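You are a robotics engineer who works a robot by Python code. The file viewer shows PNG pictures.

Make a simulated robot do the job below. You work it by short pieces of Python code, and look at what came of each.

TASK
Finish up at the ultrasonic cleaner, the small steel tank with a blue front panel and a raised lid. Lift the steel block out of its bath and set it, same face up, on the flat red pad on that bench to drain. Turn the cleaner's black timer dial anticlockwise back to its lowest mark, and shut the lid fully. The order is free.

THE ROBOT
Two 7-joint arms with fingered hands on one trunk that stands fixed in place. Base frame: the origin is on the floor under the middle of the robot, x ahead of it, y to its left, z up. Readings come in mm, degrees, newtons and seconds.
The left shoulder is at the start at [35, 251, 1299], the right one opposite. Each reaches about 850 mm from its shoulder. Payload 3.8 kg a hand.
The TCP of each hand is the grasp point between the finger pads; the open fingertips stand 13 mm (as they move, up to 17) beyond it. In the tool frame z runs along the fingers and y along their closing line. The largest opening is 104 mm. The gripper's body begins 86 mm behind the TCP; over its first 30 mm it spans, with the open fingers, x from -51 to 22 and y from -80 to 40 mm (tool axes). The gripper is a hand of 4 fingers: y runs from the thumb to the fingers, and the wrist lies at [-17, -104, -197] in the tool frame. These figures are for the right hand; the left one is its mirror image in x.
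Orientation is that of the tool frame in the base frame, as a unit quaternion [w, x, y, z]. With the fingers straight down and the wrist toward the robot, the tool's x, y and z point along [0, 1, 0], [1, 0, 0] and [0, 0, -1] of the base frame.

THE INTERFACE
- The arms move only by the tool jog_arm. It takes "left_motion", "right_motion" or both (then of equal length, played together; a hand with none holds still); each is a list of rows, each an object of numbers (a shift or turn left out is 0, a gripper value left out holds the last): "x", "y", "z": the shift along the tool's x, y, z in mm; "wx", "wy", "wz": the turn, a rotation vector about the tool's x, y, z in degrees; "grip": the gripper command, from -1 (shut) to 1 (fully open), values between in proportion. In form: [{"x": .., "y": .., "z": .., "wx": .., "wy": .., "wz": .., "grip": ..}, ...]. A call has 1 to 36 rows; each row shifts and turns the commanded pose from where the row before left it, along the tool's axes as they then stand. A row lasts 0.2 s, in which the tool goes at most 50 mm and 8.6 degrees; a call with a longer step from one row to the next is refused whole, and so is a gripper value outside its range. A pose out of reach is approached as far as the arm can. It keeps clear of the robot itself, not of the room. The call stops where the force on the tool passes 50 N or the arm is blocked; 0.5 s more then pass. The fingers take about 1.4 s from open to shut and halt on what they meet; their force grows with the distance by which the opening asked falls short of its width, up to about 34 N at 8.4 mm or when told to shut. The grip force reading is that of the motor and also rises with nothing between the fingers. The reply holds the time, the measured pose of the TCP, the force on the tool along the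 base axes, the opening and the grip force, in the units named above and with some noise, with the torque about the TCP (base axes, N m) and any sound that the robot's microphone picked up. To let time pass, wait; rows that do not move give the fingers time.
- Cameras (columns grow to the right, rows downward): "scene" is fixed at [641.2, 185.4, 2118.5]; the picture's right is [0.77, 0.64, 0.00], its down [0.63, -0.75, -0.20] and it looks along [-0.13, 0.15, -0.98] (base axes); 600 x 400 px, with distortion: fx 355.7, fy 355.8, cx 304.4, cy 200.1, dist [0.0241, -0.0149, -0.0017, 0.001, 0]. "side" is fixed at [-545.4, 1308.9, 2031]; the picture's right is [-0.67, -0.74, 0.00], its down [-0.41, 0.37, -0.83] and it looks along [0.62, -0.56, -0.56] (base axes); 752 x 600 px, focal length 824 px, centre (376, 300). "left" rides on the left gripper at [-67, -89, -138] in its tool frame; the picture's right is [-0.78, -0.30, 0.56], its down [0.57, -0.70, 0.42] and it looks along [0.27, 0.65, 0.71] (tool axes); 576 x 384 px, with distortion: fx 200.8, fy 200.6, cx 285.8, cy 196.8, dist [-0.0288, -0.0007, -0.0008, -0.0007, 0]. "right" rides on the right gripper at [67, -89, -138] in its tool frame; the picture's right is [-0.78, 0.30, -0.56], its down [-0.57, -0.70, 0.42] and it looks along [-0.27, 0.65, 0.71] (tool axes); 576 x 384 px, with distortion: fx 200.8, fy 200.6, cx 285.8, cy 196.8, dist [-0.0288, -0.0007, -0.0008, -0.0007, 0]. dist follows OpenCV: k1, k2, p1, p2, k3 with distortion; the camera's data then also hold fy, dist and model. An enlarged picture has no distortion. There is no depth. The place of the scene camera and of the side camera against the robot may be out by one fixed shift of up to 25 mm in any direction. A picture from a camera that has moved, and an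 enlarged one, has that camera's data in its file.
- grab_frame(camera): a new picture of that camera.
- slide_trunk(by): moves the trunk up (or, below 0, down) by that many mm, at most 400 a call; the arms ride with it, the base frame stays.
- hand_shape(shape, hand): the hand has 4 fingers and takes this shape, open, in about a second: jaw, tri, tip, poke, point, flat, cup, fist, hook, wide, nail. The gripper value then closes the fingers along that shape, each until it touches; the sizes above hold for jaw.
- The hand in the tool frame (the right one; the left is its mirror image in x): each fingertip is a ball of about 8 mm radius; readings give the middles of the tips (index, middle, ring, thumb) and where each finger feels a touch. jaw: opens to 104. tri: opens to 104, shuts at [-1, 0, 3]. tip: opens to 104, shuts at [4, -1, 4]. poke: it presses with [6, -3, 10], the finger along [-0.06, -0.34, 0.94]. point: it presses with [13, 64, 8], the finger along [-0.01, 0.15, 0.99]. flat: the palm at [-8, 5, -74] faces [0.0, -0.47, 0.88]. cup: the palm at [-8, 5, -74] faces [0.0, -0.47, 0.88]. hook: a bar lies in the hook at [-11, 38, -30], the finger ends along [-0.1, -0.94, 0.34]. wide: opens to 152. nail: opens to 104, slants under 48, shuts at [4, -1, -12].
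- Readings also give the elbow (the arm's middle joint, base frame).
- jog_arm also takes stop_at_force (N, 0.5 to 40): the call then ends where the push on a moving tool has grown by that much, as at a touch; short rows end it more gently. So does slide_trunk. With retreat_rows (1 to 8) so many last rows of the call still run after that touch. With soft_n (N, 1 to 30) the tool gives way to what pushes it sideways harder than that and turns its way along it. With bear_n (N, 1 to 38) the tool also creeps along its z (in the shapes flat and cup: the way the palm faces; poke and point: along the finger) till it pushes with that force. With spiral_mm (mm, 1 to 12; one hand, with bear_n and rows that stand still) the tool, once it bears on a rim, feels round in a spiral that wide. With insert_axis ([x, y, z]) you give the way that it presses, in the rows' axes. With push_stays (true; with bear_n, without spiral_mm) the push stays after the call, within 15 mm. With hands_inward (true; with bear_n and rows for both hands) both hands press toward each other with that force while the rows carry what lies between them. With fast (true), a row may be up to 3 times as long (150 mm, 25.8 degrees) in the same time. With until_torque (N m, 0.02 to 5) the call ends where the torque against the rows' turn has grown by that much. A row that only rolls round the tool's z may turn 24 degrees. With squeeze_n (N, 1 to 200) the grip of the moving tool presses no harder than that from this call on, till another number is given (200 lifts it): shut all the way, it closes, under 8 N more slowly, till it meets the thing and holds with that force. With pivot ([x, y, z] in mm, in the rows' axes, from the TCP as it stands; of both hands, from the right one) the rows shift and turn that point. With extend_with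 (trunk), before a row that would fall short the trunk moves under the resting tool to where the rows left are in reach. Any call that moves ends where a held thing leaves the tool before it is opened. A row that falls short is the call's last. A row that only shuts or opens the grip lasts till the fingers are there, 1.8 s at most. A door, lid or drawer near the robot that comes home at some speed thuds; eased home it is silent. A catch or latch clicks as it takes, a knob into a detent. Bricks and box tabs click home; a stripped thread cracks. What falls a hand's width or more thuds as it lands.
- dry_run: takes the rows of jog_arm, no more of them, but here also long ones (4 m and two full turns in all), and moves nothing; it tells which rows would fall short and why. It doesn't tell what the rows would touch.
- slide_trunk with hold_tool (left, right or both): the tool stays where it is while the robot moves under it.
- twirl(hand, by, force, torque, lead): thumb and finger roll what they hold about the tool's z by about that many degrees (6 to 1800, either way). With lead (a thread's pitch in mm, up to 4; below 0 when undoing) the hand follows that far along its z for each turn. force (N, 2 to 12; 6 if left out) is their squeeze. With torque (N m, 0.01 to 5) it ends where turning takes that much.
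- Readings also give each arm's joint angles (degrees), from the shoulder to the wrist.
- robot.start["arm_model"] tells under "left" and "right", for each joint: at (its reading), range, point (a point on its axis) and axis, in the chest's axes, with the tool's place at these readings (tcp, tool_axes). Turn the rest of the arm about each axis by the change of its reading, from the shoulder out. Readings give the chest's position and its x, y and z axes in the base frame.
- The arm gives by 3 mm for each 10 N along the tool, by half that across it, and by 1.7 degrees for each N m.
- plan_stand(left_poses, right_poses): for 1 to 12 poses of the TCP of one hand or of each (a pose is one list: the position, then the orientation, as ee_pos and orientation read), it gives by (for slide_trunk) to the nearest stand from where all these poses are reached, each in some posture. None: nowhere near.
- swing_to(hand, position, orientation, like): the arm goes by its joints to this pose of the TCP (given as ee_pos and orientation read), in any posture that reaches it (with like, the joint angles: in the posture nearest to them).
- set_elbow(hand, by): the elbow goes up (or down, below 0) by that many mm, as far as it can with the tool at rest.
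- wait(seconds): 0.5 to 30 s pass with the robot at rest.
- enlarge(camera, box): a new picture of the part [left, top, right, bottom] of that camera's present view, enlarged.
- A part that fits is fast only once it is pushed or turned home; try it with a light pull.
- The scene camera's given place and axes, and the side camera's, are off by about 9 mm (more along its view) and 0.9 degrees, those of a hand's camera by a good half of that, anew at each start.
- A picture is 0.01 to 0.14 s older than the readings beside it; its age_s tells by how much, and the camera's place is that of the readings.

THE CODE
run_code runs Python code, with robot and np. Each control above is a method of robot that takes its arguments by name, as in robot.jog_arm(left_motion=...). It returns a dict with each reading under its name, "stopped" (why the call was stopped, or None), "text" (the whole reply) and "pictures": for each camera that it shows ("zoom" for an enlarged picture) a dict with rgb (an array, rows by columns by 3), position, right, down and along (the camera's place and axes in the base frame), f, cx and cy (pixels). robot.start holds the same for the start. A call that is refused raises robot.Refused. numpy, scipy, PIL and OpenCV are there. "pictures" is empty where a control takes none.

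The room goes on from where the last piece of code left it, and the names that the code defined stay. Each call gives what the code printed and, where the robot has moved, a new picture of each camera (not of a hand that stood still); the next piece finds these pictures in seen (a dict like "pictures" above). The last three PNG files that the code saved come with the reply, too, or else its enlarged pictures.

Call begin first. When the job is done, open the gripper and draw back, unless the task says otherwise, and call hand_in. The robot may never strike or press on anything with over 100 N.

Request:
begin()

```text
The code runs in /workdir/runs/start0.
t: 0.0
left_ee_pos: [398.4, 446.1, 1405.5]
left_orientation: [0.0, 0.707, 0.707, -0.001]
left_ft_force: [-0.5, 0.0, -0.1]
left_moment: [0.01, 0.04, 0.0]
left_width: 103.8
left_grip_force: 0.0
left_shape: jaw
left_fingertips: [[-12.2, 58.9, 3.2], [11.0, 59.2, 4.0], [34.9, 60.4, 0.4], [0.0, -60.5, 1.2]]
left_joint angles: [11.3, 117.7, 23.9, 98.6, 113.2, -80.0, 18.9]
left_elbow: [33.8, 533.2, 1460.7]
right_ee_pos: [431.3, 28.4, 1361.0]
right_orientation: [-0.001, 0.707, 0.707, 0.0]
right_ft_force: [0.2, -0.3, -0.3]
right_moment: [-0.03, 0.02, -0.02]
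right_width: 103.7
right_grip_force: 0.1
right_shape: jaw
right_fingertips: [[11.6, 59.6, 2.9], [-11.3, 59.3, 4.2], [-35.3, 59.2, 0.2], [0.6, -60.7, 0.8]]
right_joint angles: [121.7, 9.4, -75.1, 93.9, -96.8, 104.0, -97.1]
right_elbow: [311.5, -275.4, 1466.1]
trunk travel left (down, up): [-450.0, 306.0]
chest position: [17.0, 1.9, 1299.0]
chest axes: [[0.9991, -0.0003, -0.0421], [0.0002, 1.0, -0.0015], [0.0421, 0.0014, 0.9991]]
at 0 s; pictures: scene, right, left, side
```

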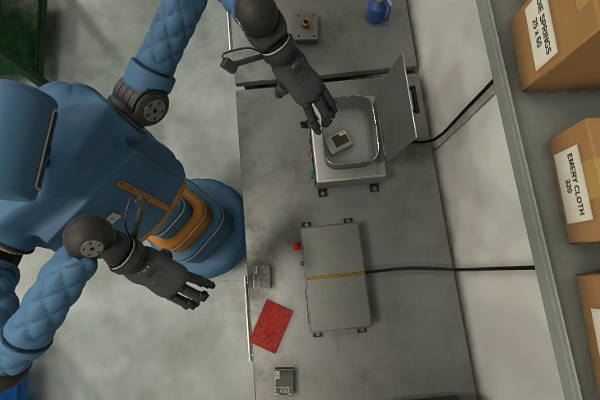

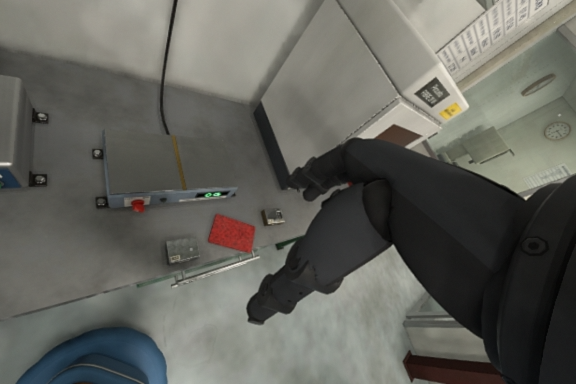

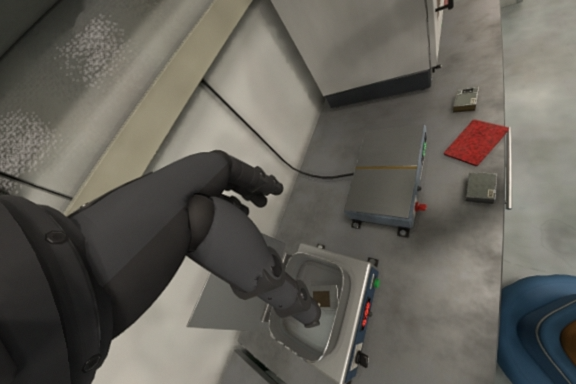

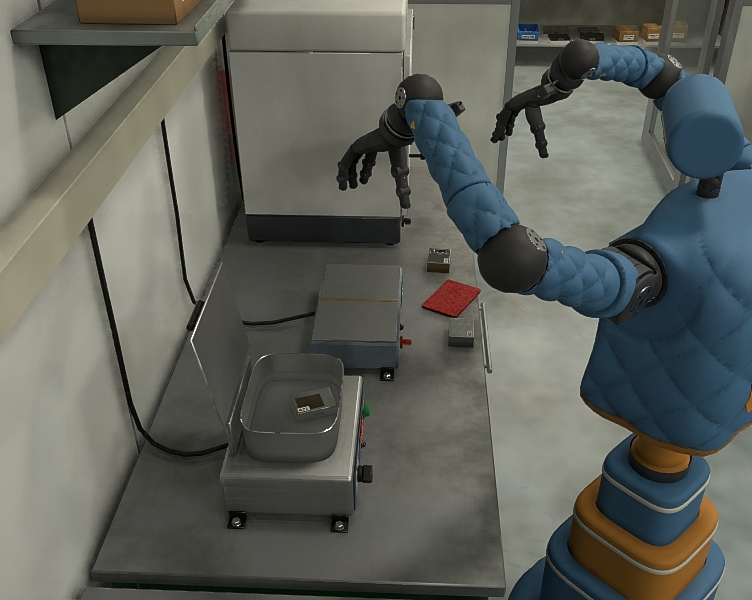

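```python
import numpy as np, cv2
from PIL import Image
print(robot.start.keys())
print(robot.start['arm_model'])
for k,p in robot.start['pictures'].items():
    print(k,{a:b for a,b in p.items() if a!='rgb'})
a=robot.enlarge(camera='scene',box=[290,40,440,210])
b=robot.enlarge(camera='side',box=[170,250,410,550])
c=robot.enlarge(camera='left',box=[180,220,420,384])
print(a['text'])
```

```text
dict_keys(['stopped', 'text', 't', 'left_ee_pos', 'left_orientation', 'left_ft_force', 'left_moment', 'left_width', 'left_grip_force', 'left_shape', 'left_fingertips', 'left_joint angles', 'left_elbow', 'right_ee_pos', 'right_orientation', 'right_ft_force', 'right_moment', 'right_width', 'right_grip_force', 'right_shape', 'right_fingertips', 'right_joint angles', 'right_elbow', 'trunk travel left (down, up)', 'chest position', 'chest axes', 'pictures', 'arm_model'])
{'left': {'at': [11.26, 117.72, 23.92, 98.58, 113.22, -80.02, 18.91], 'range': [[-66.0, 170.0], [-23.0, 147.0], [-147.0, 147.0], [2.0, 144.0], [-164.0, 164.0], [-115.0, 115.0], [-172.0, 172.0]], 'point': [[16.9, 179.7, 1.0], [16.8, 248.8, 1.1], [8.0, 334.3, 45.3], [11.6, 528.3, 164.3], [91.6, 523.0, 223.6], [259.5, 458.4, 316.3], [294.5, 458.5, 273.9]], 'axis': [[0.0001, -1.0, -0.0015], [0.9803, -0.0002, 0.1976], [0.092, -0.8845, -0.4573], [0.5572, 0.4263, -0.7126], [-0.8297, 0.3191, -0.458], [-0.2492, -0.9459, -0.2075], [-0.6357, -0.0018, 0.7719]], 'slides': [False, False, False, False, False, False, False], 'tcp': [372.3, 442.0, 124.4], 'tool_axes': [[-0.001, 1.0, 0.0015], [0.9991, 0.001, 0.0432], [0.0431, 0.0016, -0.9991]]}, 'right': {'at': [121.72, 9.37, -75.07, 93.94, -96.76, 103.95, -97.13], 'range': [[-66.0, 170.0], [-23.0, 147.0], [-147.0, 147.0], [2.0, 144.0], [-164.0, 164.0], [-115.0, 115.0], [-172.0, 172.0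]], 'point': [[16.9, -183.5, 0.5], [16.9, -252.5, 0.4], [97.9, -268.4, 50.7], [287.0, -277.1, 177.2], [306.0, -188.3, 218.6], [293.8, 6.3, 272.5], [328.8, 6.5, 230.1]], 'axis': [[0.0001, -1.0, -0.0015], [0.5279, 0.0013, -0.8493], [0.838, -0.1635, 0.5206], [-0.5456, -0.2554, 0.7982], [-0.06, 0.9619, 0.2667], [-0.7659, 0.127, -0.6303], [0.6358, 0.003, -0.7719]], 'slides': [False, False, False, False, False, False, False], 'tcp': [406.7, 23.9, 80.8], 'tool_axes': [[0.0004, 1.0, 0.0042], [0.9991, -0.0005, 0.0432], [0.0432, 0.0042, -0.9991]]}}
scene {'position': array([ 641.2,  185.4, 2118.5]), 'right': array([0.7673, 0.6413, 0.    ]), 'down': array([ 0.6287, -0.7522, -0.1972]), 'along': array([-0.1265,  0.1513, -0.9804]), 'f': 355.7, 'cx': 304.4, 'cy': 200.1, 'fy': 355.8, 'dist': array([ 0.0241, -0.0149, -0.0017,  0.001 ,  0.    ]), 'model': 'radial', 'age_s': 0.083}
right {'position': array([ 340.4,   94.4, 1497.3]), 'right': array([ 0.2964, -0.7769,  0.5555]), 'down': array([-0.7022, -0.5715, -0.4247]), 'along': array([ 0.6474, -0.2642, -0.7149]), 'f': 200.8, 'cx': 285.8, 'cy': 196.8, 'fy': 200.6, 'dist': array([-0.0288, -0.0007, -0.0008, -0.0007,  0.    ]), 'model': 'radial', 'age_s': 0.085}
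left {'position': array([ 309.5,  378.1, 1541.6]), 'right': array([-0.2966, -0.7774, -0.5548]), 'down': array([-0.7017,  0.5714, -0.4255]), 'along': array([ 0.6477,  0.2632, -0.715 ]), 'f': 200.8, 'cx': 285.8, 'cy': 196.8, 'fy': 200.6, 'dist': array([-0.0288, -0.0007, -0.0008, -0.0007,  0.    ]), 'model': 'radial', 'age_s': 0.087}
side {'position': array([-545.4, 1308.9, 2031. ]), 'right': array([-0.6708, -0.7416,  0.    ]), 'down': array([-0.4143,  0.3747, -0.8294]), 'along': array([ 0.6151, -0.5564, -0.5586]), 'f': 824.2, 'cx': 376.0, 'cy': 300.0, 'age_s': 0.098}
2.34 times; it has an f, cx and cy of its own
at 0 s; pictures: 002_zoom.png, 003_zoom.png, 004_zoom.png
```

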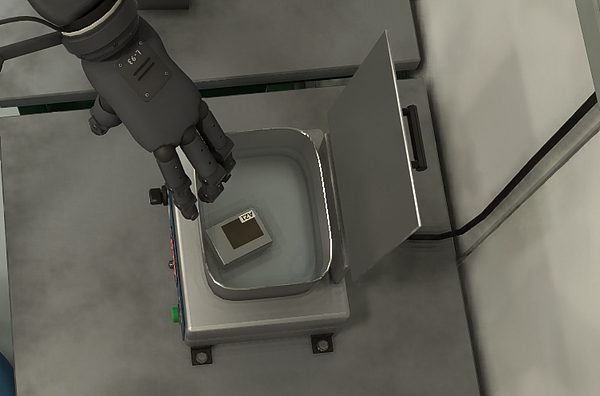

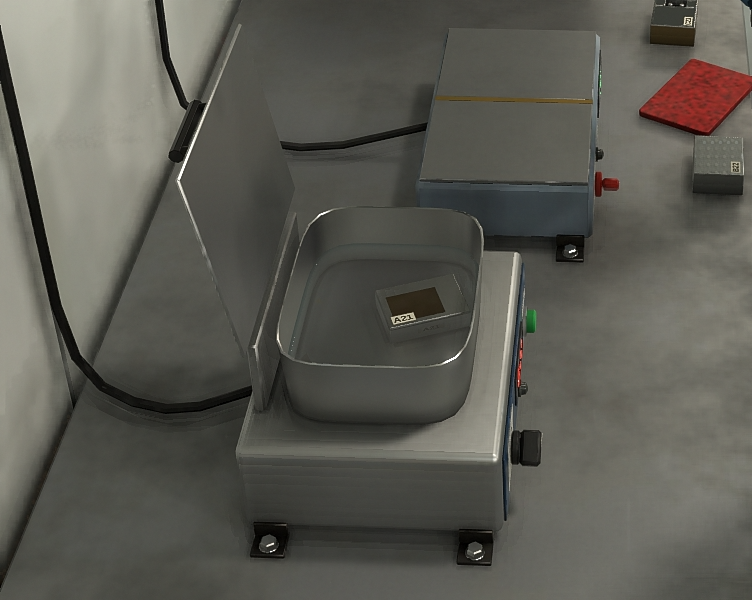

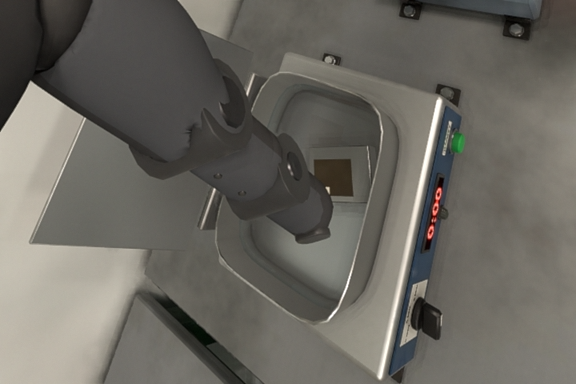

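```python
from scipy.spatial.transform import Rotation as Rot
np.set_printoptions(precision=1,suppress=True,linewidth=150)
def K(p): return np.array([[p['f'],0,p['cx']],[0,p.get('fy',p['f']),p['cy']],[0,0,1.]])
def ray(p,u,v):
    d=p.get('dist')
    if d is not None:
        x,y=cv2.undistortPoints(np.array([[[u,v]]],float),K(p),np.array(d,float))[0,0]
    else:
        x=(u-p['cx'])/p['f'];y=(v-p['cy'])/p.get('fy',p['f'])
    r=x*np.array(p['right'])+y*np.array(p['down'])+np.array(p['along'])
    return np.array(p['position'],float),r/np.linalg.norm(r)
def onz(p,u,v,z):
    o,r=ray(p,u,v);return o+r*(z-o[2])/r[2]
def onplane(p,u,v,P,n):
    o,r=ray(p,u,v);return o+r*np.dot(np.array(P)-o,n)/np.dot(r,n)
def tri(*obs):
    A=np.zeros((3,3));b=np.zeros(3);rs=[]
    for p,u,v in obs:
        o,r=ray(p,u,v);M=np.eye(3)-np.outer(r,r);A+=M;b+=M@o;rs.append((o,M))
    X=np.linalg.solve(A,b)
    return X,np.array([np.linalg.norm(M@(X-o)) for o,M in rs])
def proj(p,X):
    X=np.atleast_2d(np.array(X,float))-p['position']
    C=np.c_[X@p['right'],X@p['down'],X@p['along']]
    d=p.get('dist'); d=np.zeros(5) if d is None else np.array(d,float)
    return cv2.projectPoints(C,np.zeros(3),np.zeros(3),K(p),d)[0][:,0]
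Zs=a['pictures']['zoom'];Zd=b['pictures']['zoom'];Zl=c['pictures']['zoom']
print({k:v for k,v in Zs.items() if k!='rgb'})
S0=robot.start['pictures']
print('bolt far front',tri((Zs,201,357),(Zl,447,92)))
print('bolt far back',tri((Zs,322,345),(Zl,329,59)))
print('green',tri((Zs,176,315),(Zd,533,321),(Zl,459,142)))
print('knob',tri((Zs,155,196),(Zd,533,447),(Zl,432,320)))
print('block ctr',tri((Zs,242,232),(Zd,415,303),(Zl,333,177)))
print('lid corner near',tri((Zs,386,30),(Zd,179,180),(Zl,31,243)))
print('lid corner far',tri((Zs,420,226),(Zd,240,24)))
print('pad',tri((S0['scene'],271,326),(S0['side'],451,298),(S0['left'],477,142),(S0['right'],232,233)))
print('body top front far corner',tri((Zs,186,335),(Zd,520,253),(Zl,445,100)))
```

```text
{'position': array([ 641.2,  185.4, 2118.5]), 'right': array([0.8, 0.6, 0. ]), 'down': array([ 0.6, -0.8, -0.2]), 'along': array([-0.1,  0.2, -1. ]), 'f': 833.3, 'cx': 158.6, 'cy': 372.4, 'age_s': 0.083}
bolt far front (array([507.5, 452.3, 800.3]), array([0.1, 0.1]))
bolt far back (array([645.7, 592.7, 813.3]), array([2.7, 2.7]))
green (array([432.4, 459.9, 879.3]), array([12.1, 10.8,  7.7]))
knob (array([286.7, 586.3, 894.7]), array([11.4,  8.3,  8.4]))
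block ctr (array([443. , 598.4, 978.6]), array([10.7,  7.8,  9.5]))
lid corner near (array([ 457.4,  814.5, 1230. ]), array([10.2,  6.3,  8.7]))
lid corner far (array([ 640.2,  637.3, 1224.4]), array([7.2, 7.2]))
pad (array([657.6, -30.3, 829.2]), array([12.8, 10.2,  5.8, 12. ]))
body top front far corner (array([472.3, 438.3, 932.4]), array([10.7,  8.5, 10.7]))
at 0 s; pictures: none, as the robot has not moved
```

```python
ST={'r':robot.start}
def upd(r):
    ST['r']=r;return r
def q2R(q): return Rot.from_quat([q[1],q[2],q[3],q[0]]).as_matrix()
def R2q(R):
    q=Rot.from_matrix(R).as_quat();return [float(q[3]),float(q[0]),float(q[1]),float(q[2])]
def pose(h):
    r=ST['r'];return np.array(r[h+'_ee_pos'],float),q2R(r[h+'_orientation'])
RD=np.array([[0,1,0],[1,0,0],[0,0,-1.]]).T
def Rz(a): return Rot.from_euler('z',a,degrees=True).as_matrix()
def Rax(ax,a):
    ax=np.array(ax,float);return Rot.from_rotvec(ax/np.linalg.norm(ax)*np.radians(a)).as_matrix()
def mkrows(P0,R0,way,step=30,ang=6,grip=None):
    rows=[]
    for P1,R1 in way:
        P1=np.array(P1,float)
        rv=Rot.from_matrix(R0.T@R1).as_rotvec()
        n=int(max(1,np.ceil(np.linalg.norm(P1-P0)/step),np.ceil(np.degrees(np.linalg.norm(rv))/ang)))
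        Rc=R0
        for i in range(n):
            d=Rc.T@((P1-P0)/n);w=np.degrees(rv/n)
            row=dict(x=float(d[0]),y=float(d[1]),z=float(d[2]),wx=float(w[0]),wy=float(w[1]),wz=float(w[2]))
            if grip is not None: row['grip']=grip
            rows.append(row)
            Rc=Rc@Rot.from_rotvec(rv/n).as_matrix()
        P0,R0=P1,R1
    return rows
def rep(r,h):
    print('stop:',r['stopped'],'| pos',np.array(r[h+'_ee_pos']),'q',np.round(r[h+'_orientation'],3).tolist(),'F',r[h+'_ft_force'],'M',r[h+'_moment'],'w',r[h+'_width'],'gf',r[h+'_grip_force'])
    print('   joints',r[h+'_joint angles'],'elbow',r[h+'_elbow'],'chest',r['chest position'])
    known=('t:','left_','right_','trunk travel','chest ')
    for l in r['text'].split('\n'):
        if l and not l.startswith(known): print('   >>',l)
        elif 'touch' in l or 'feel' in l: print('   >>',l)
def move(h,way,step=30,ang=6,grip=None,**kw):
    P0,R0=pose(h)
    rows=mkrows(P0,R0,way,step,ang,grip)
    for i in range(0,len(rows),36):
        r=upd(robot.jog_arm(**{h+'_motion':rows[i:i+36]},**kw))
        if r['stopped']: break
    rep(r,h);return r
def dry(h,way):
    P0,R0=pose(h)
    rows=mkrows(P0,R0,way,60,15)
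    r=robot.dry_run(**{h+'_motion':rows});print(len(rows),r['text']);return r
def save(p,name,s=1):
    im=Image.fromarray(np.array(p['rgb']).astype(np.uint8))
    if s!=1: im=im.resize((int(im.width*s),int(im.height*s)),Image.LANCZOS)
    im.save(name)
def zoom(cam,box):
    return robot.enlarge(camera=cam,box=[int(x) for x in box])['pictures']['zoom']
r=dry('left',[((330,450,1200),Rz(10)@RD)])
print(r.keys())
z1=zoom('scene',[230,250,330,400])
z2=zoom('side',[400,230,520,380])
```

```text
4 every row is in reach
left fingertips at the last pose, as now bent (base frame): [[389.0, 447.0, 1198.0], [386.0, 470.0, 1197.0], [382.0, 494.0, 1201.0], [270.0, 438.0, 1200.0]]
dict_keys(['stopped', 'text', 'every row is in reach', 'left fingertips at the last pose, as now bent (base frame)', 'pictures'])
at 0 s; pictures: scene, side, 006_zoom.png, 007_zoom.png
```

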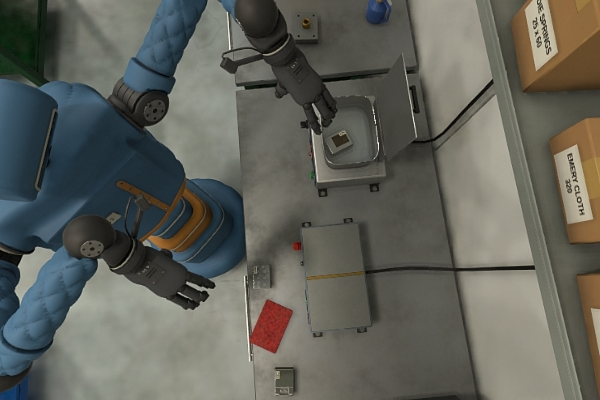

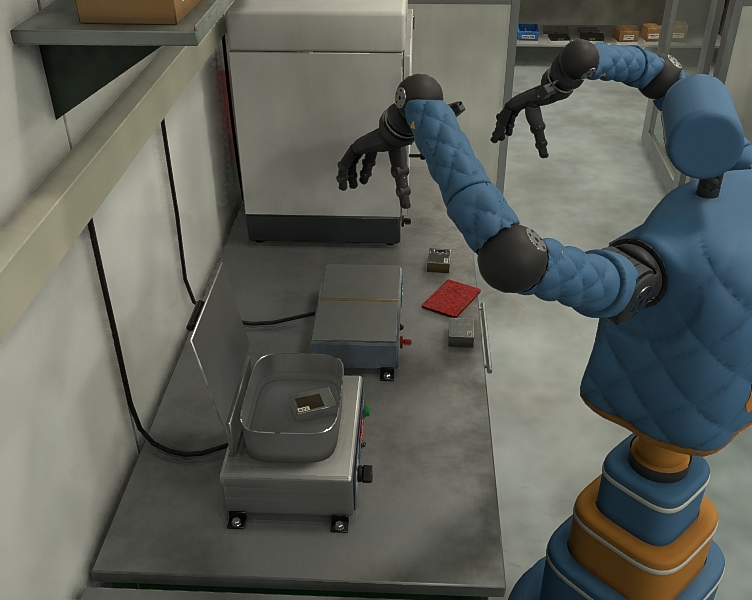

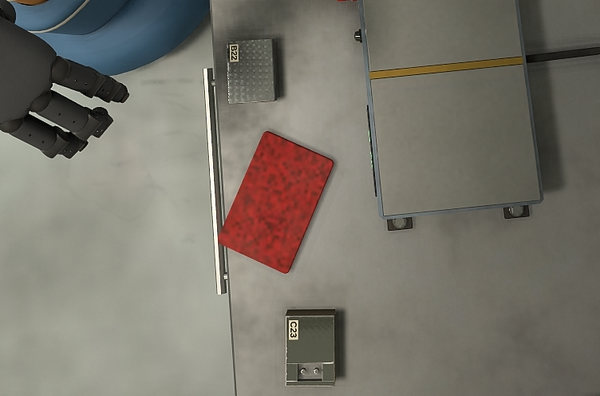

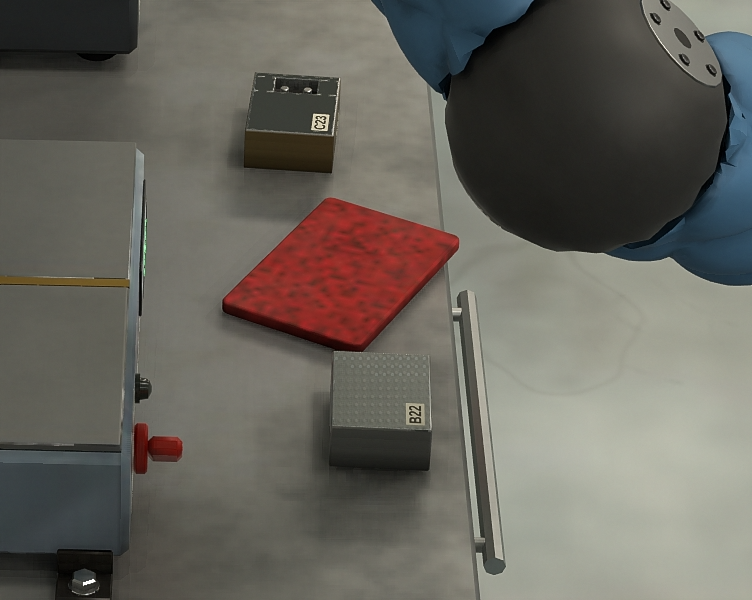

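```python
PZs,PZd=z1,z2
r=move('left',[((330,430,1200),Rz(5)@RD)])
V={}
V['a']=robot.grab_frame(camera='left')['pictures']['left']
save(V['a'],'a.png',2)
```

```text
stop: None | pos [ 329.6  428.7 1200.7] q [0.002, 0.676, 0.737, -0.002] F [0.7, -0.3, 0.3] M [0.0, -0.01, 0.0] w 103.8 gf 0.0
   joints [0.2, 65.2, 43.8, 137.5, 75.8, -106.5, 32.8] elbow [51.6, 551.7, 1183.1] chest [17.4, 2.5, 1298.9]
   >> left joints allow a turn about the tool's z of: [120.0, -140.0]
at 3 s; pictures: scene, left, side, a.png
```

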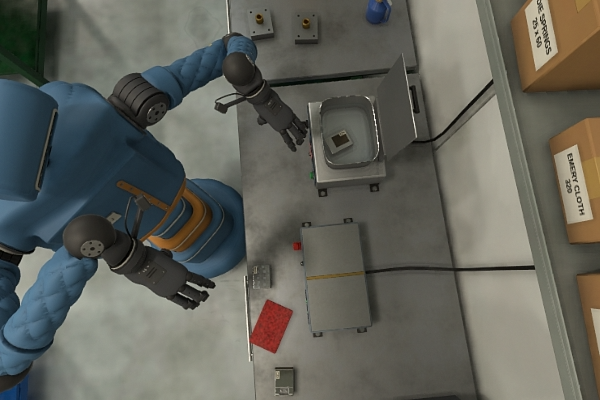

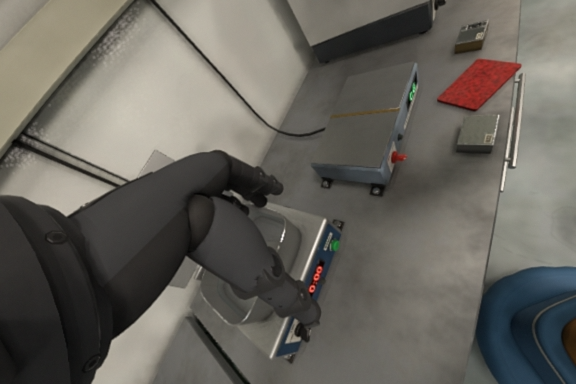

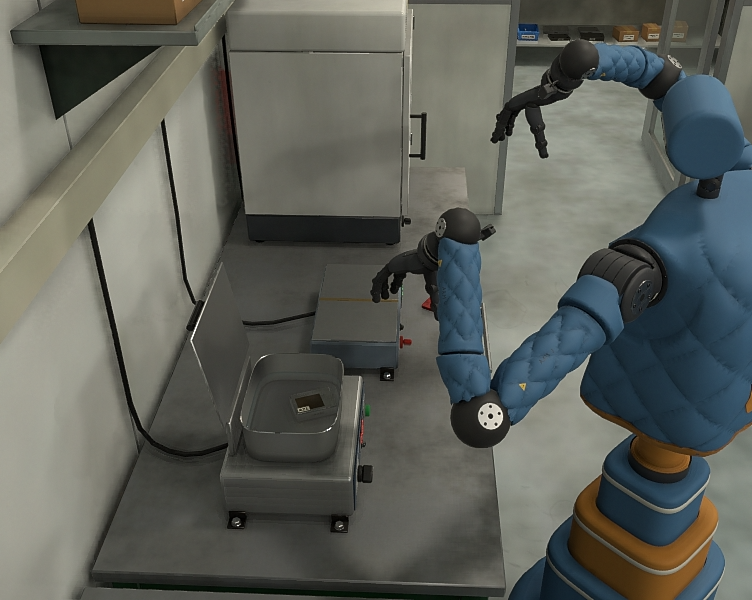

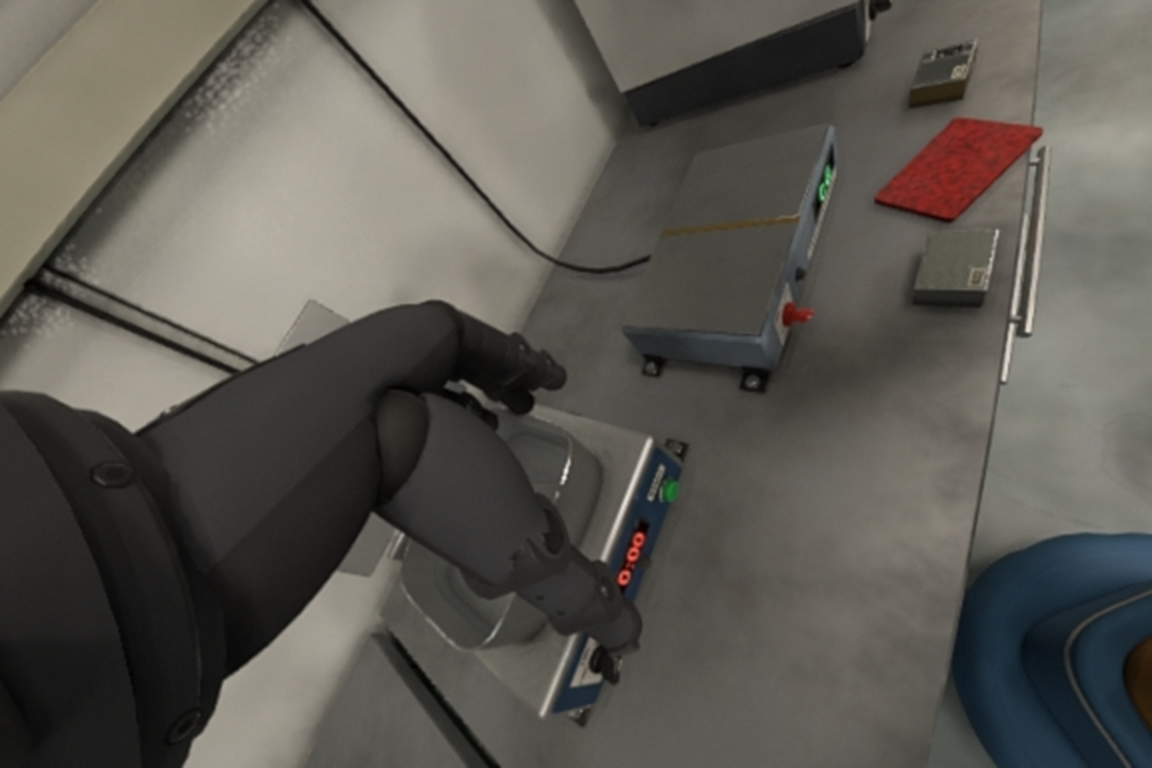

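```python
V['a_z1']=zoom('left',[280,160,420,290])
V['a_z2']=zoom('left',[410,10,560,170])
r=move('left',[((400,520,1300),Rz(0)@RD),((480,640,1310),Rz(-5)@RD)])
V['b']=robot.grab_frame(camera='left')['pictures']['left']
print(proj(V['b'],[[443,598,978],[287,586,895]]))
def zat(cam,p,X,half):
    u,v=proj(p,X)[0]
    H,W=p['rgb'].shape[:2]
    hx=half*W/H
    l=np.clip(u-hx,0,W-2*hx);t=np.clip(v-half,0,H-2*half)
    return zoom(cam,[l,t,l+2*hx,t+2*half])
V['b_z1']=zat('left',V['b'],[443,598,978],70)
```

```text
stop: None | pos [ 479.2  639.8 1310. ] q [-0.003, 0.738, 0.675, 0.001] F [0.1, -0.4, 0.0] M [-0.04, 0.0, 0.01] w 103.8 gf 0.1
   joints [-24.3, 111.8, 37.8, 57.3, 116.4, -74.0, -24.0] elbow [115.8, 540.8, 1414.7] chest [17.6, 3.5, 1301.3]
   >> left joints allow a turn about the tool's z of: [20.0, -130.0]
[[404.4 285.9]
 [479.4 367.1]]
at 6 s; pictures: scene, left, side, 012_zoom.png, 013_zoom.png, 016_zoom.png
```

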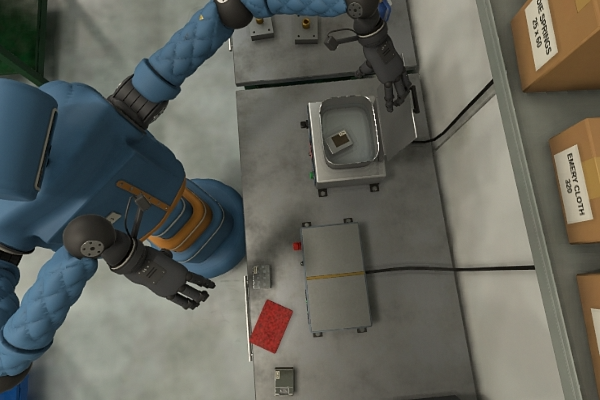

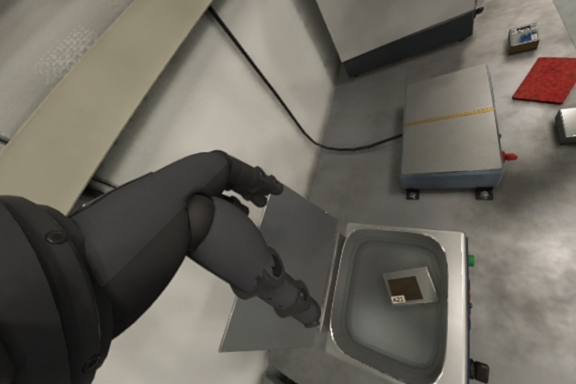

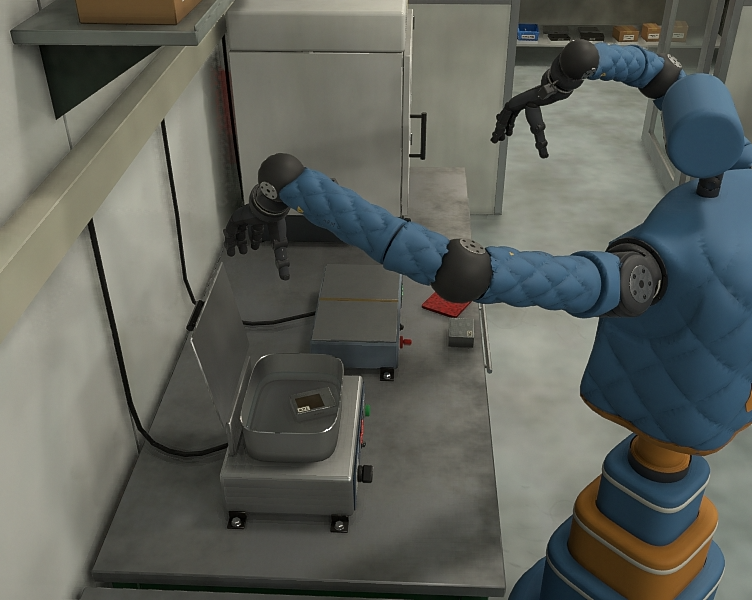

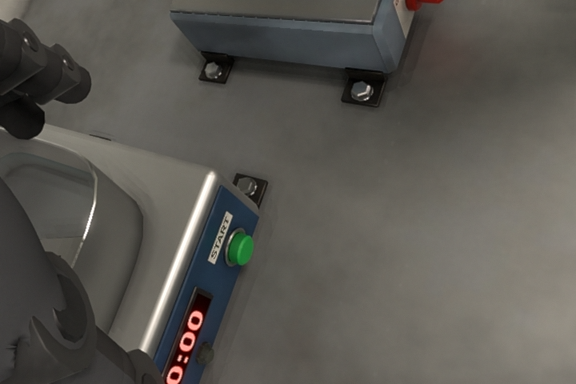

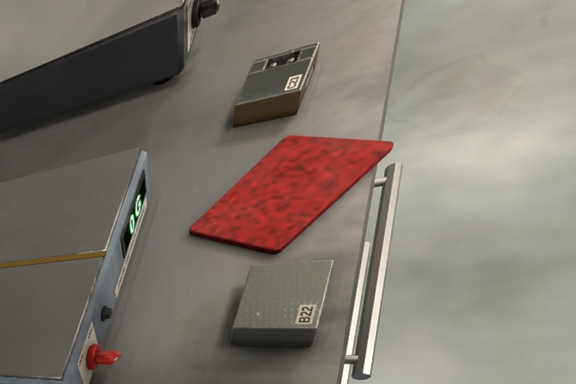

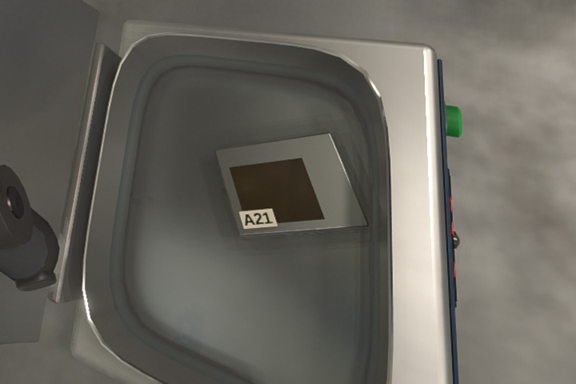

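```python
V['b_z2']=zoom('left',[380,140,530,240])
V['s_blk']=zoom('scene',[295,90,395,200])
V['d_blk']=zoom('side',[220,340,380,480])
save(V['b_z2'],'1.png',2);save(V['s_blk'],'2.png',2);save(V['d_blk'],'3.png',1.5)
```

```text
at 6 s; pictures: 1.png, 2.png, 3.png
```

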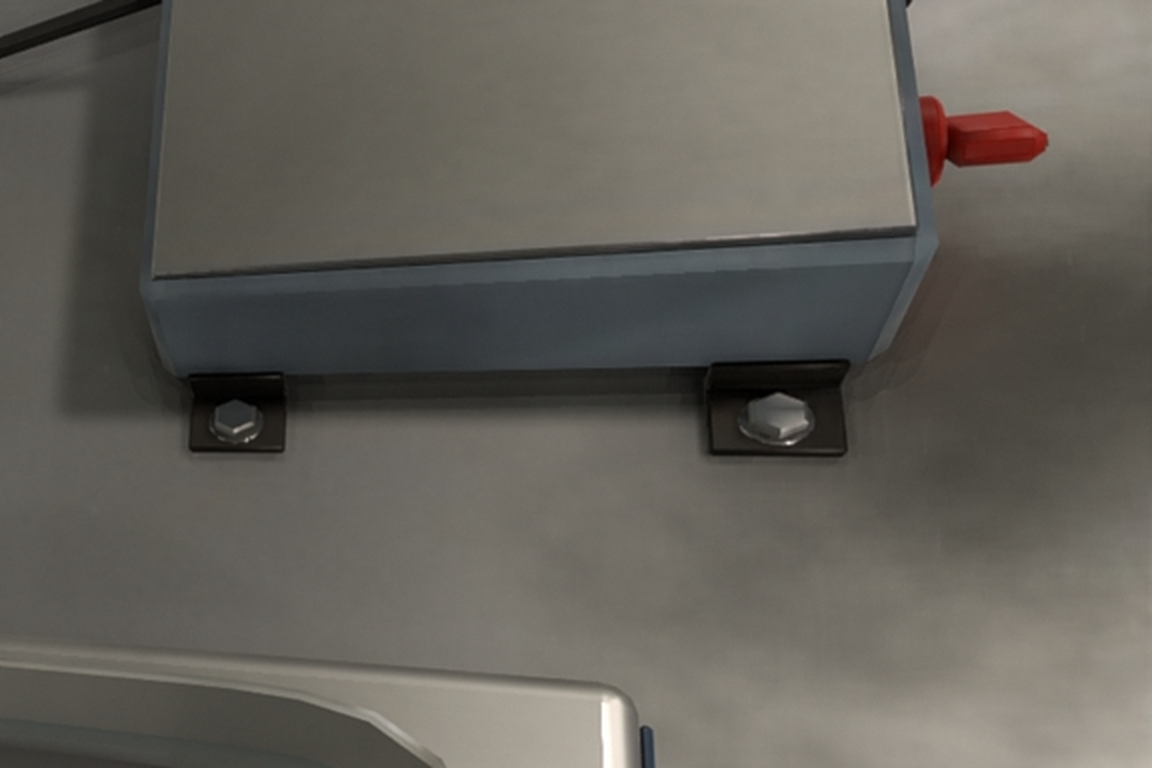

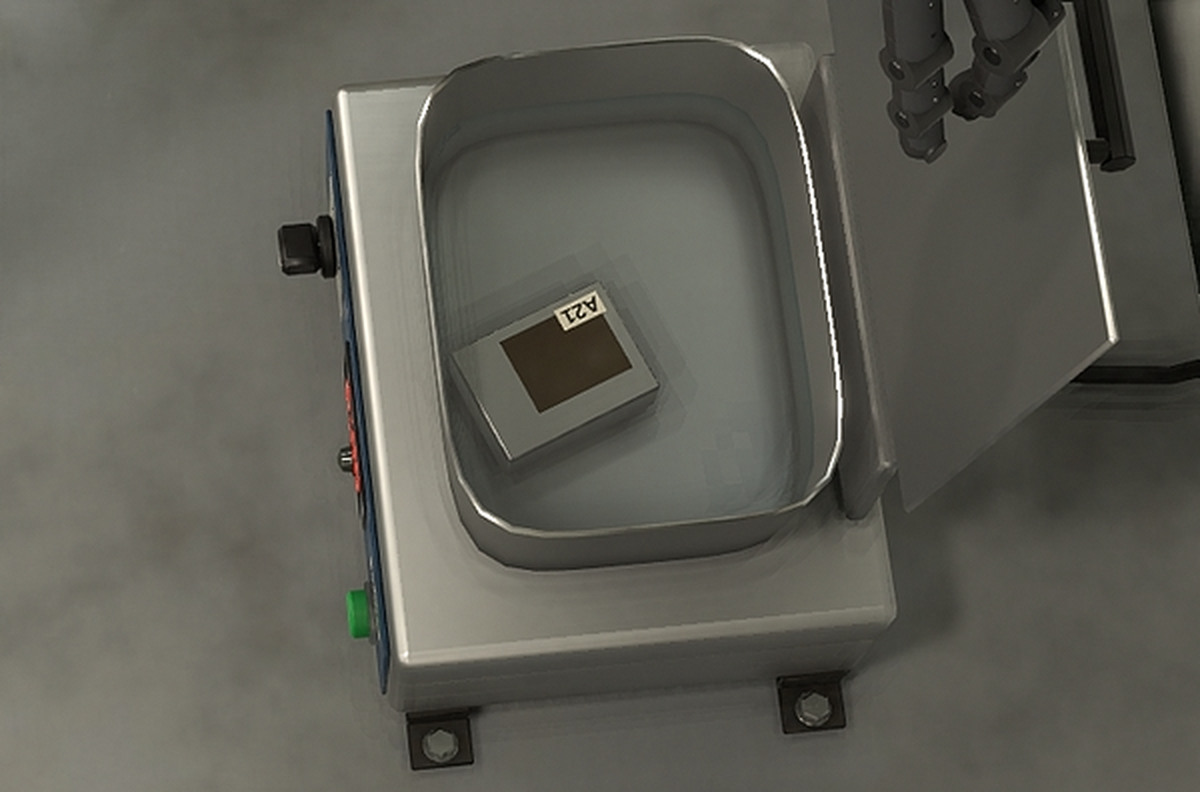

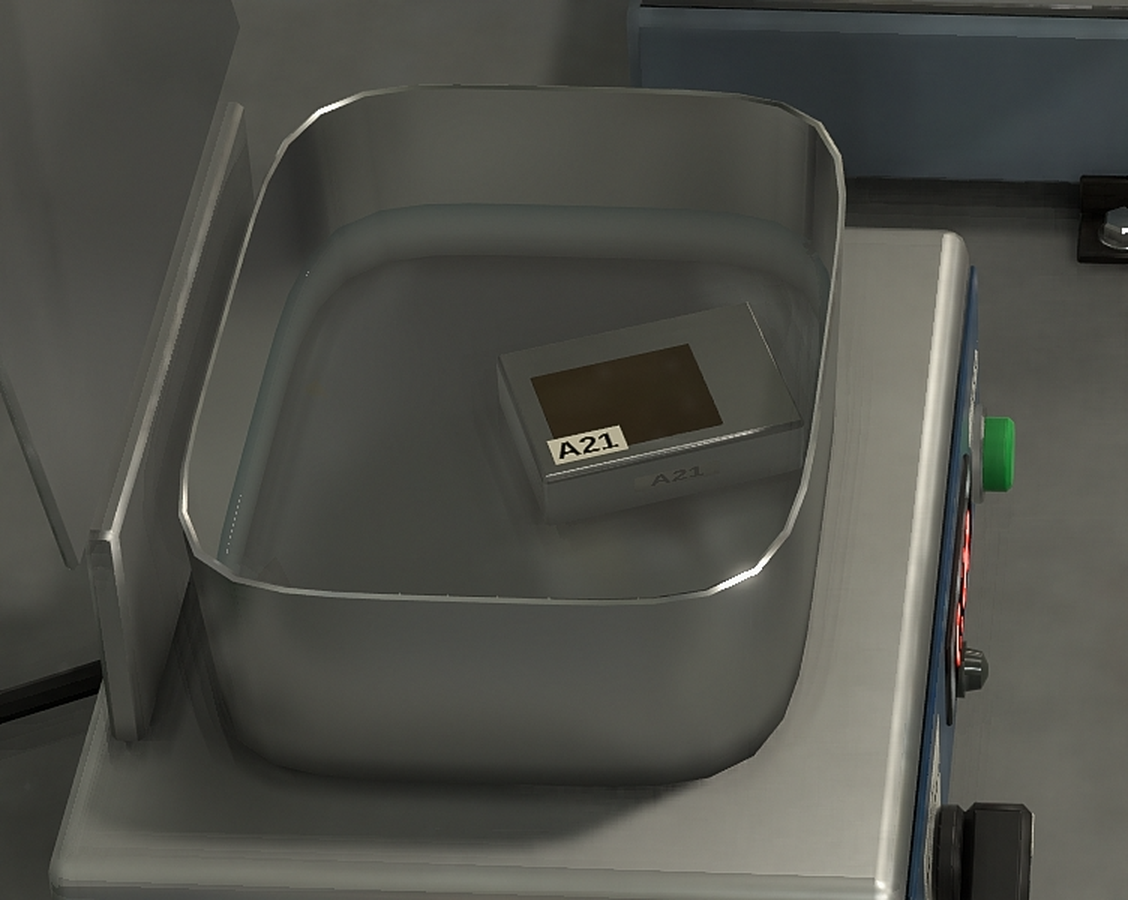

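```python
r=move('left',[((420,620,1290),Rz(20)@RD),((400,620,1180),Rz(40)@RD)])
V['c']=robot.grab_frame(camera='left')['pictures']['left']
V['c_z1']=zat('left',V['c'],[443,598,978],55)
V['c_z2']=zat('left',V['c'],[600,400,830],55)
V['c_z3']=zat('left',V['c'],[287,586,895],40)
save(V['c_z1'],'1.png',2);save(V['c_z2'],'2.png',2);save(V['c_z3'],'3.png',2)
```

```text
stop: None | pos [ 399.8  619.  1180.9] q [0.002, 0.422, 0.906, 0.0] F [-0.1, -0.8, -0.4] M [0.02, 0.0, 0.01] w 103.8 gf 0.1
   joints [-1.5, 73.1, 35.2, 105.8, 53.7, -95.6, 37.8] elbow [54.2, 563.2, 1220.1] chest [17.7, 1.8, 1298.6]
   >> left joints allow a turn about the tool's z of: [70.0, -150.0]
at 8 s; pictures: scene, left, side, 1.png, 2.png, 3.png
```

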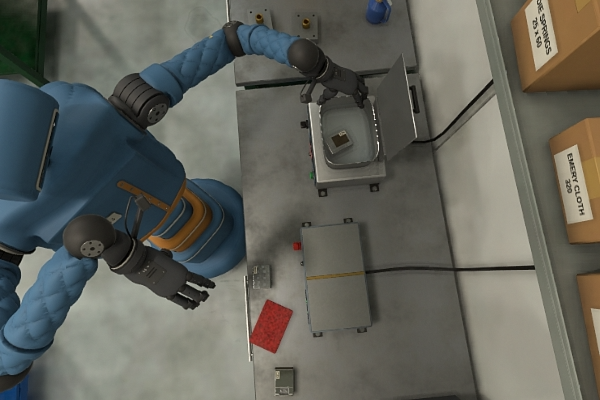

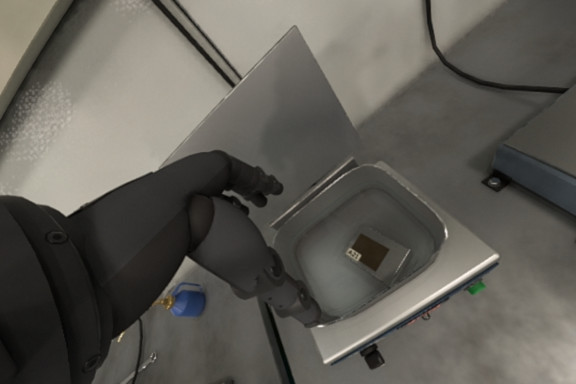

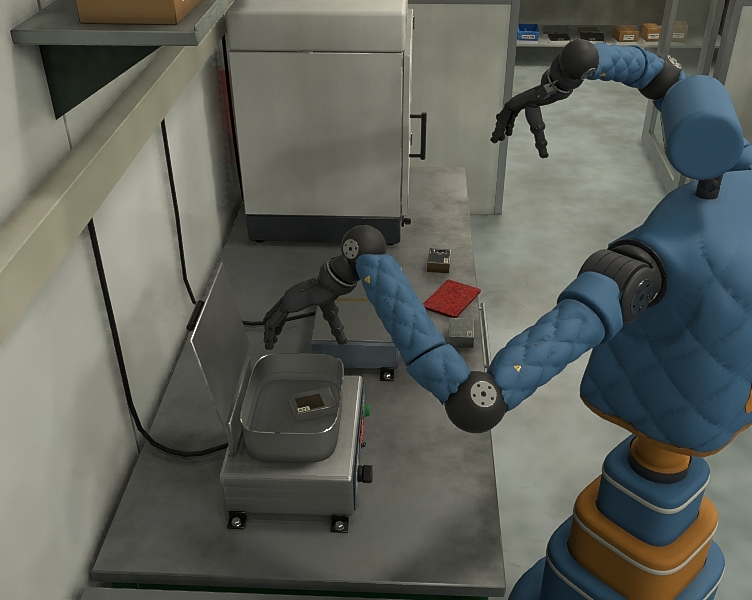

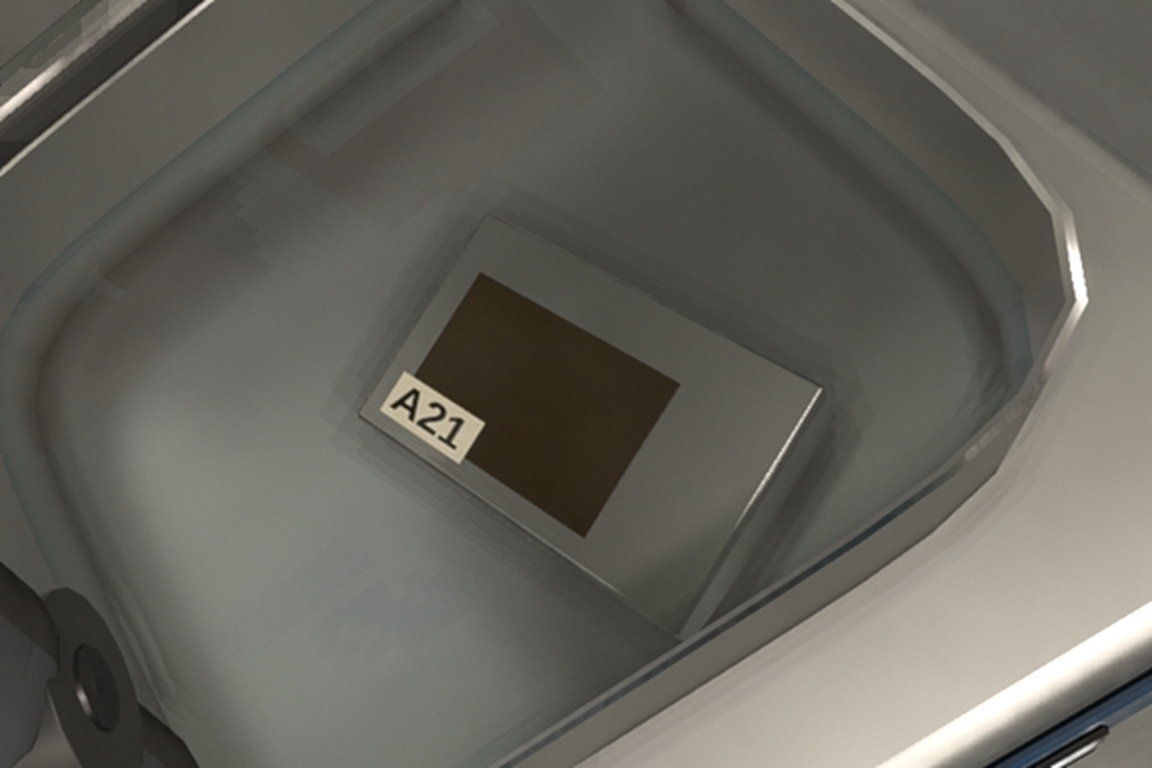

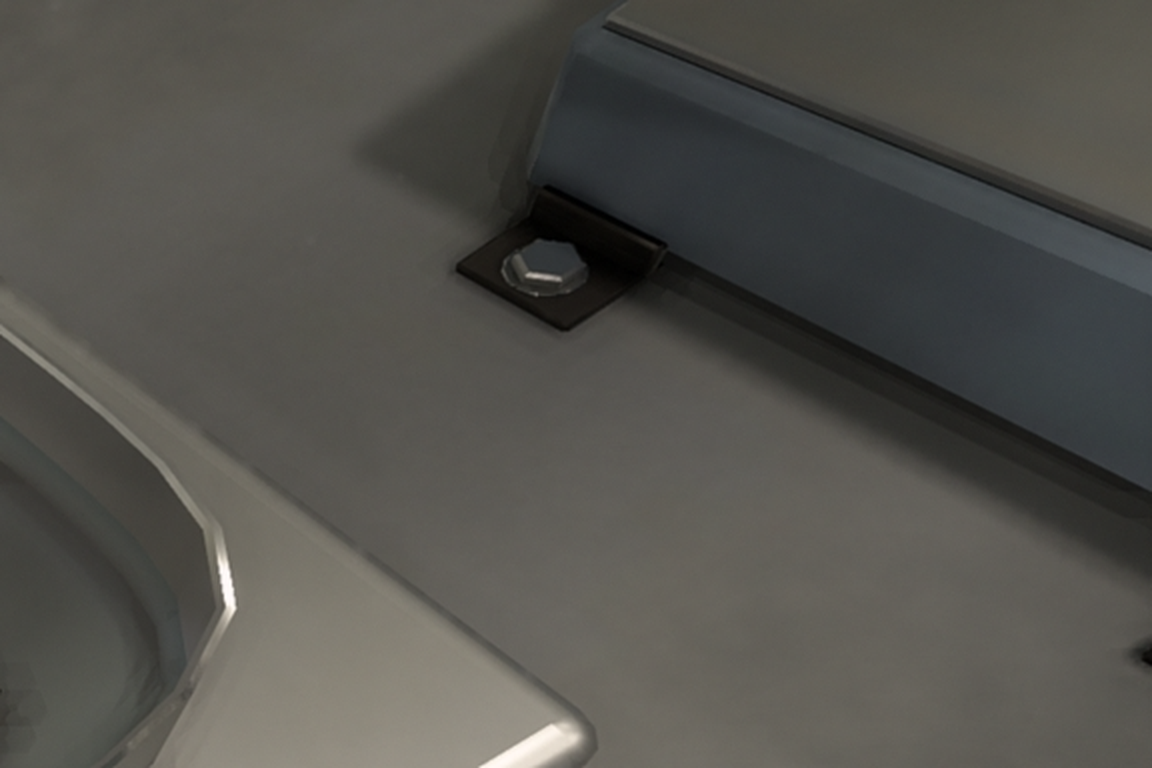

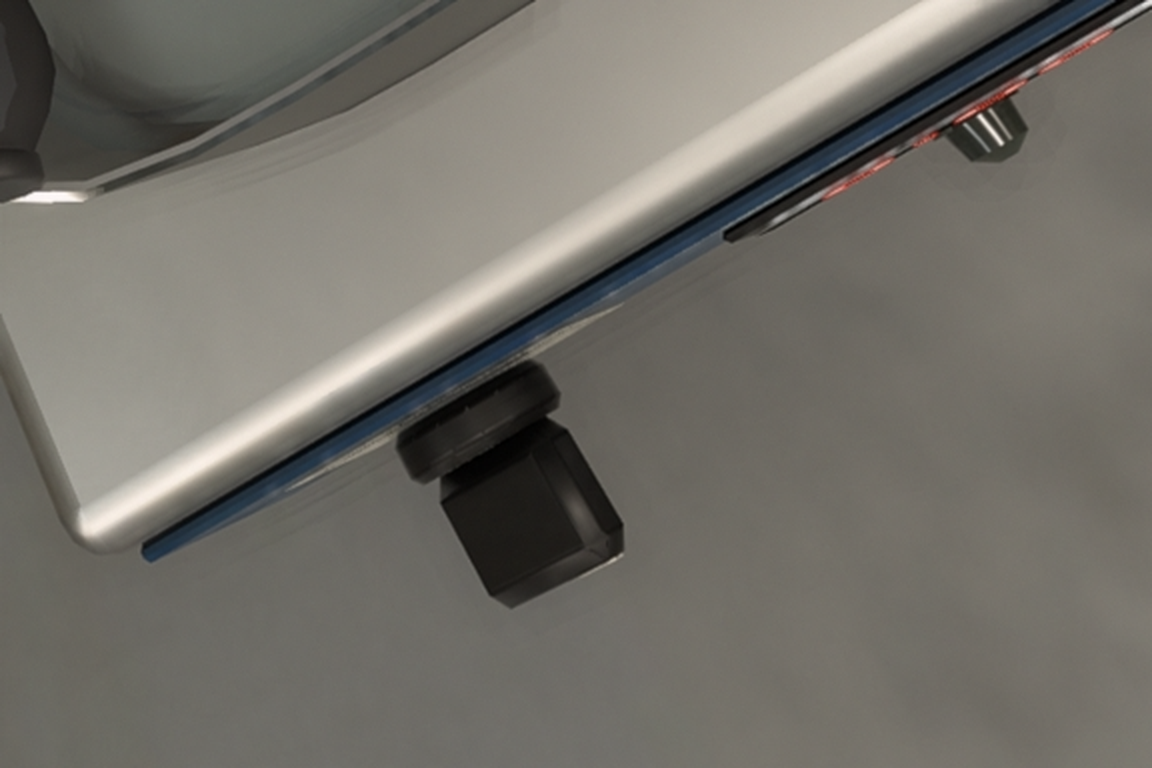

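```python
D=np.array([np.cos(np.radians(45)),np.sin(np.radians(45)),0]);A=np.array([D[1],-D[0],0]);Z=np.array([0,0,1.])
def Rtilt(yaw,t):  # t=0 straight down; t=90 pointing horizontally along heading yaw
    return Rz(yaw)@Rax([0,1,0],-t)@RD
print(np.round(Rtilt(45,90),2).tolist())
kn=np.array([287,586,895.])
Pv=kn-D*130-A*0+Z*120
print(Pv)
dry('left',[((280,530,1180),Rtilt(45,15)),(Pv,Rtilt(45,35))])
Pv=kn-D*100-A*50+Z*70
print(Pv)
dry('left',[((260,530,1150),Rtilt(45,25)),(Pv,Rtilt(45,60))])
dry('left',[((260,530,1150),Rtilt(45,25)),(kn-D*60,Rtilt(45,90))])
```

```text
[[-0.71, 0.0, 0.71], [0.71, 0.0, 0.71], [0.0, 1.0, -0.0]]
[ 195.1  494.1 1015. ]
7 left hand would fall short: row 3, 4, 5, 6, 7 (row 3: joint 4 at its end (1 is at the shoulder); short by 18.0 mm and 2.0 degrees; the last pose is in reach with the trunk moved by 50.0 mm; with extend_with the robot looks for a place from which the rows are in reach)
left fingertips at the last pose, as now bent (base frame): [[240.0, 522.0, 1047.0], [224.0, 539.0, 1046.0], [206.0, 554.0, 1050.0], [162.0, 460.0, 980.0]]
[180.9 550.6 965. ]
7 left hand would fall short: row 3, 4, 5, 6, 7 (row 3: joint 4 at its end (1 is at the shoulder); short by 50.0 mm and 7.0 degrees; another posture of the arm reaches the last pose; with extend_with the robot looks for a place from which the rows are in reach)
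left fingertips at the last pose, as now bent (base frame): [[213.0, 565.0, 1015.0], [198.0, 582.0, 1015.0], [178.0, 597.0, 1017.0], [161.0, 531.0, 913.0]]
8 left hand would fall short: row 3, 4, 5, 6, 7, 8 (row 3: joint 4 at its end (1 is at the shoulder); short by 50.0 mm and 7.0 degrees; another posture of the arm reaches the last pose; with extend_with the robot looks for a place from which the rows are in reach)
left fingertips at the last pose, as now bent (base frame): [[256.0, 538.0, 954.0], [240.0, 555.0, 955.0], [221.0, 569.0, 955.0], [246.0, 545.0, 835.0]]
at 8 s; pictures: scene, side
```

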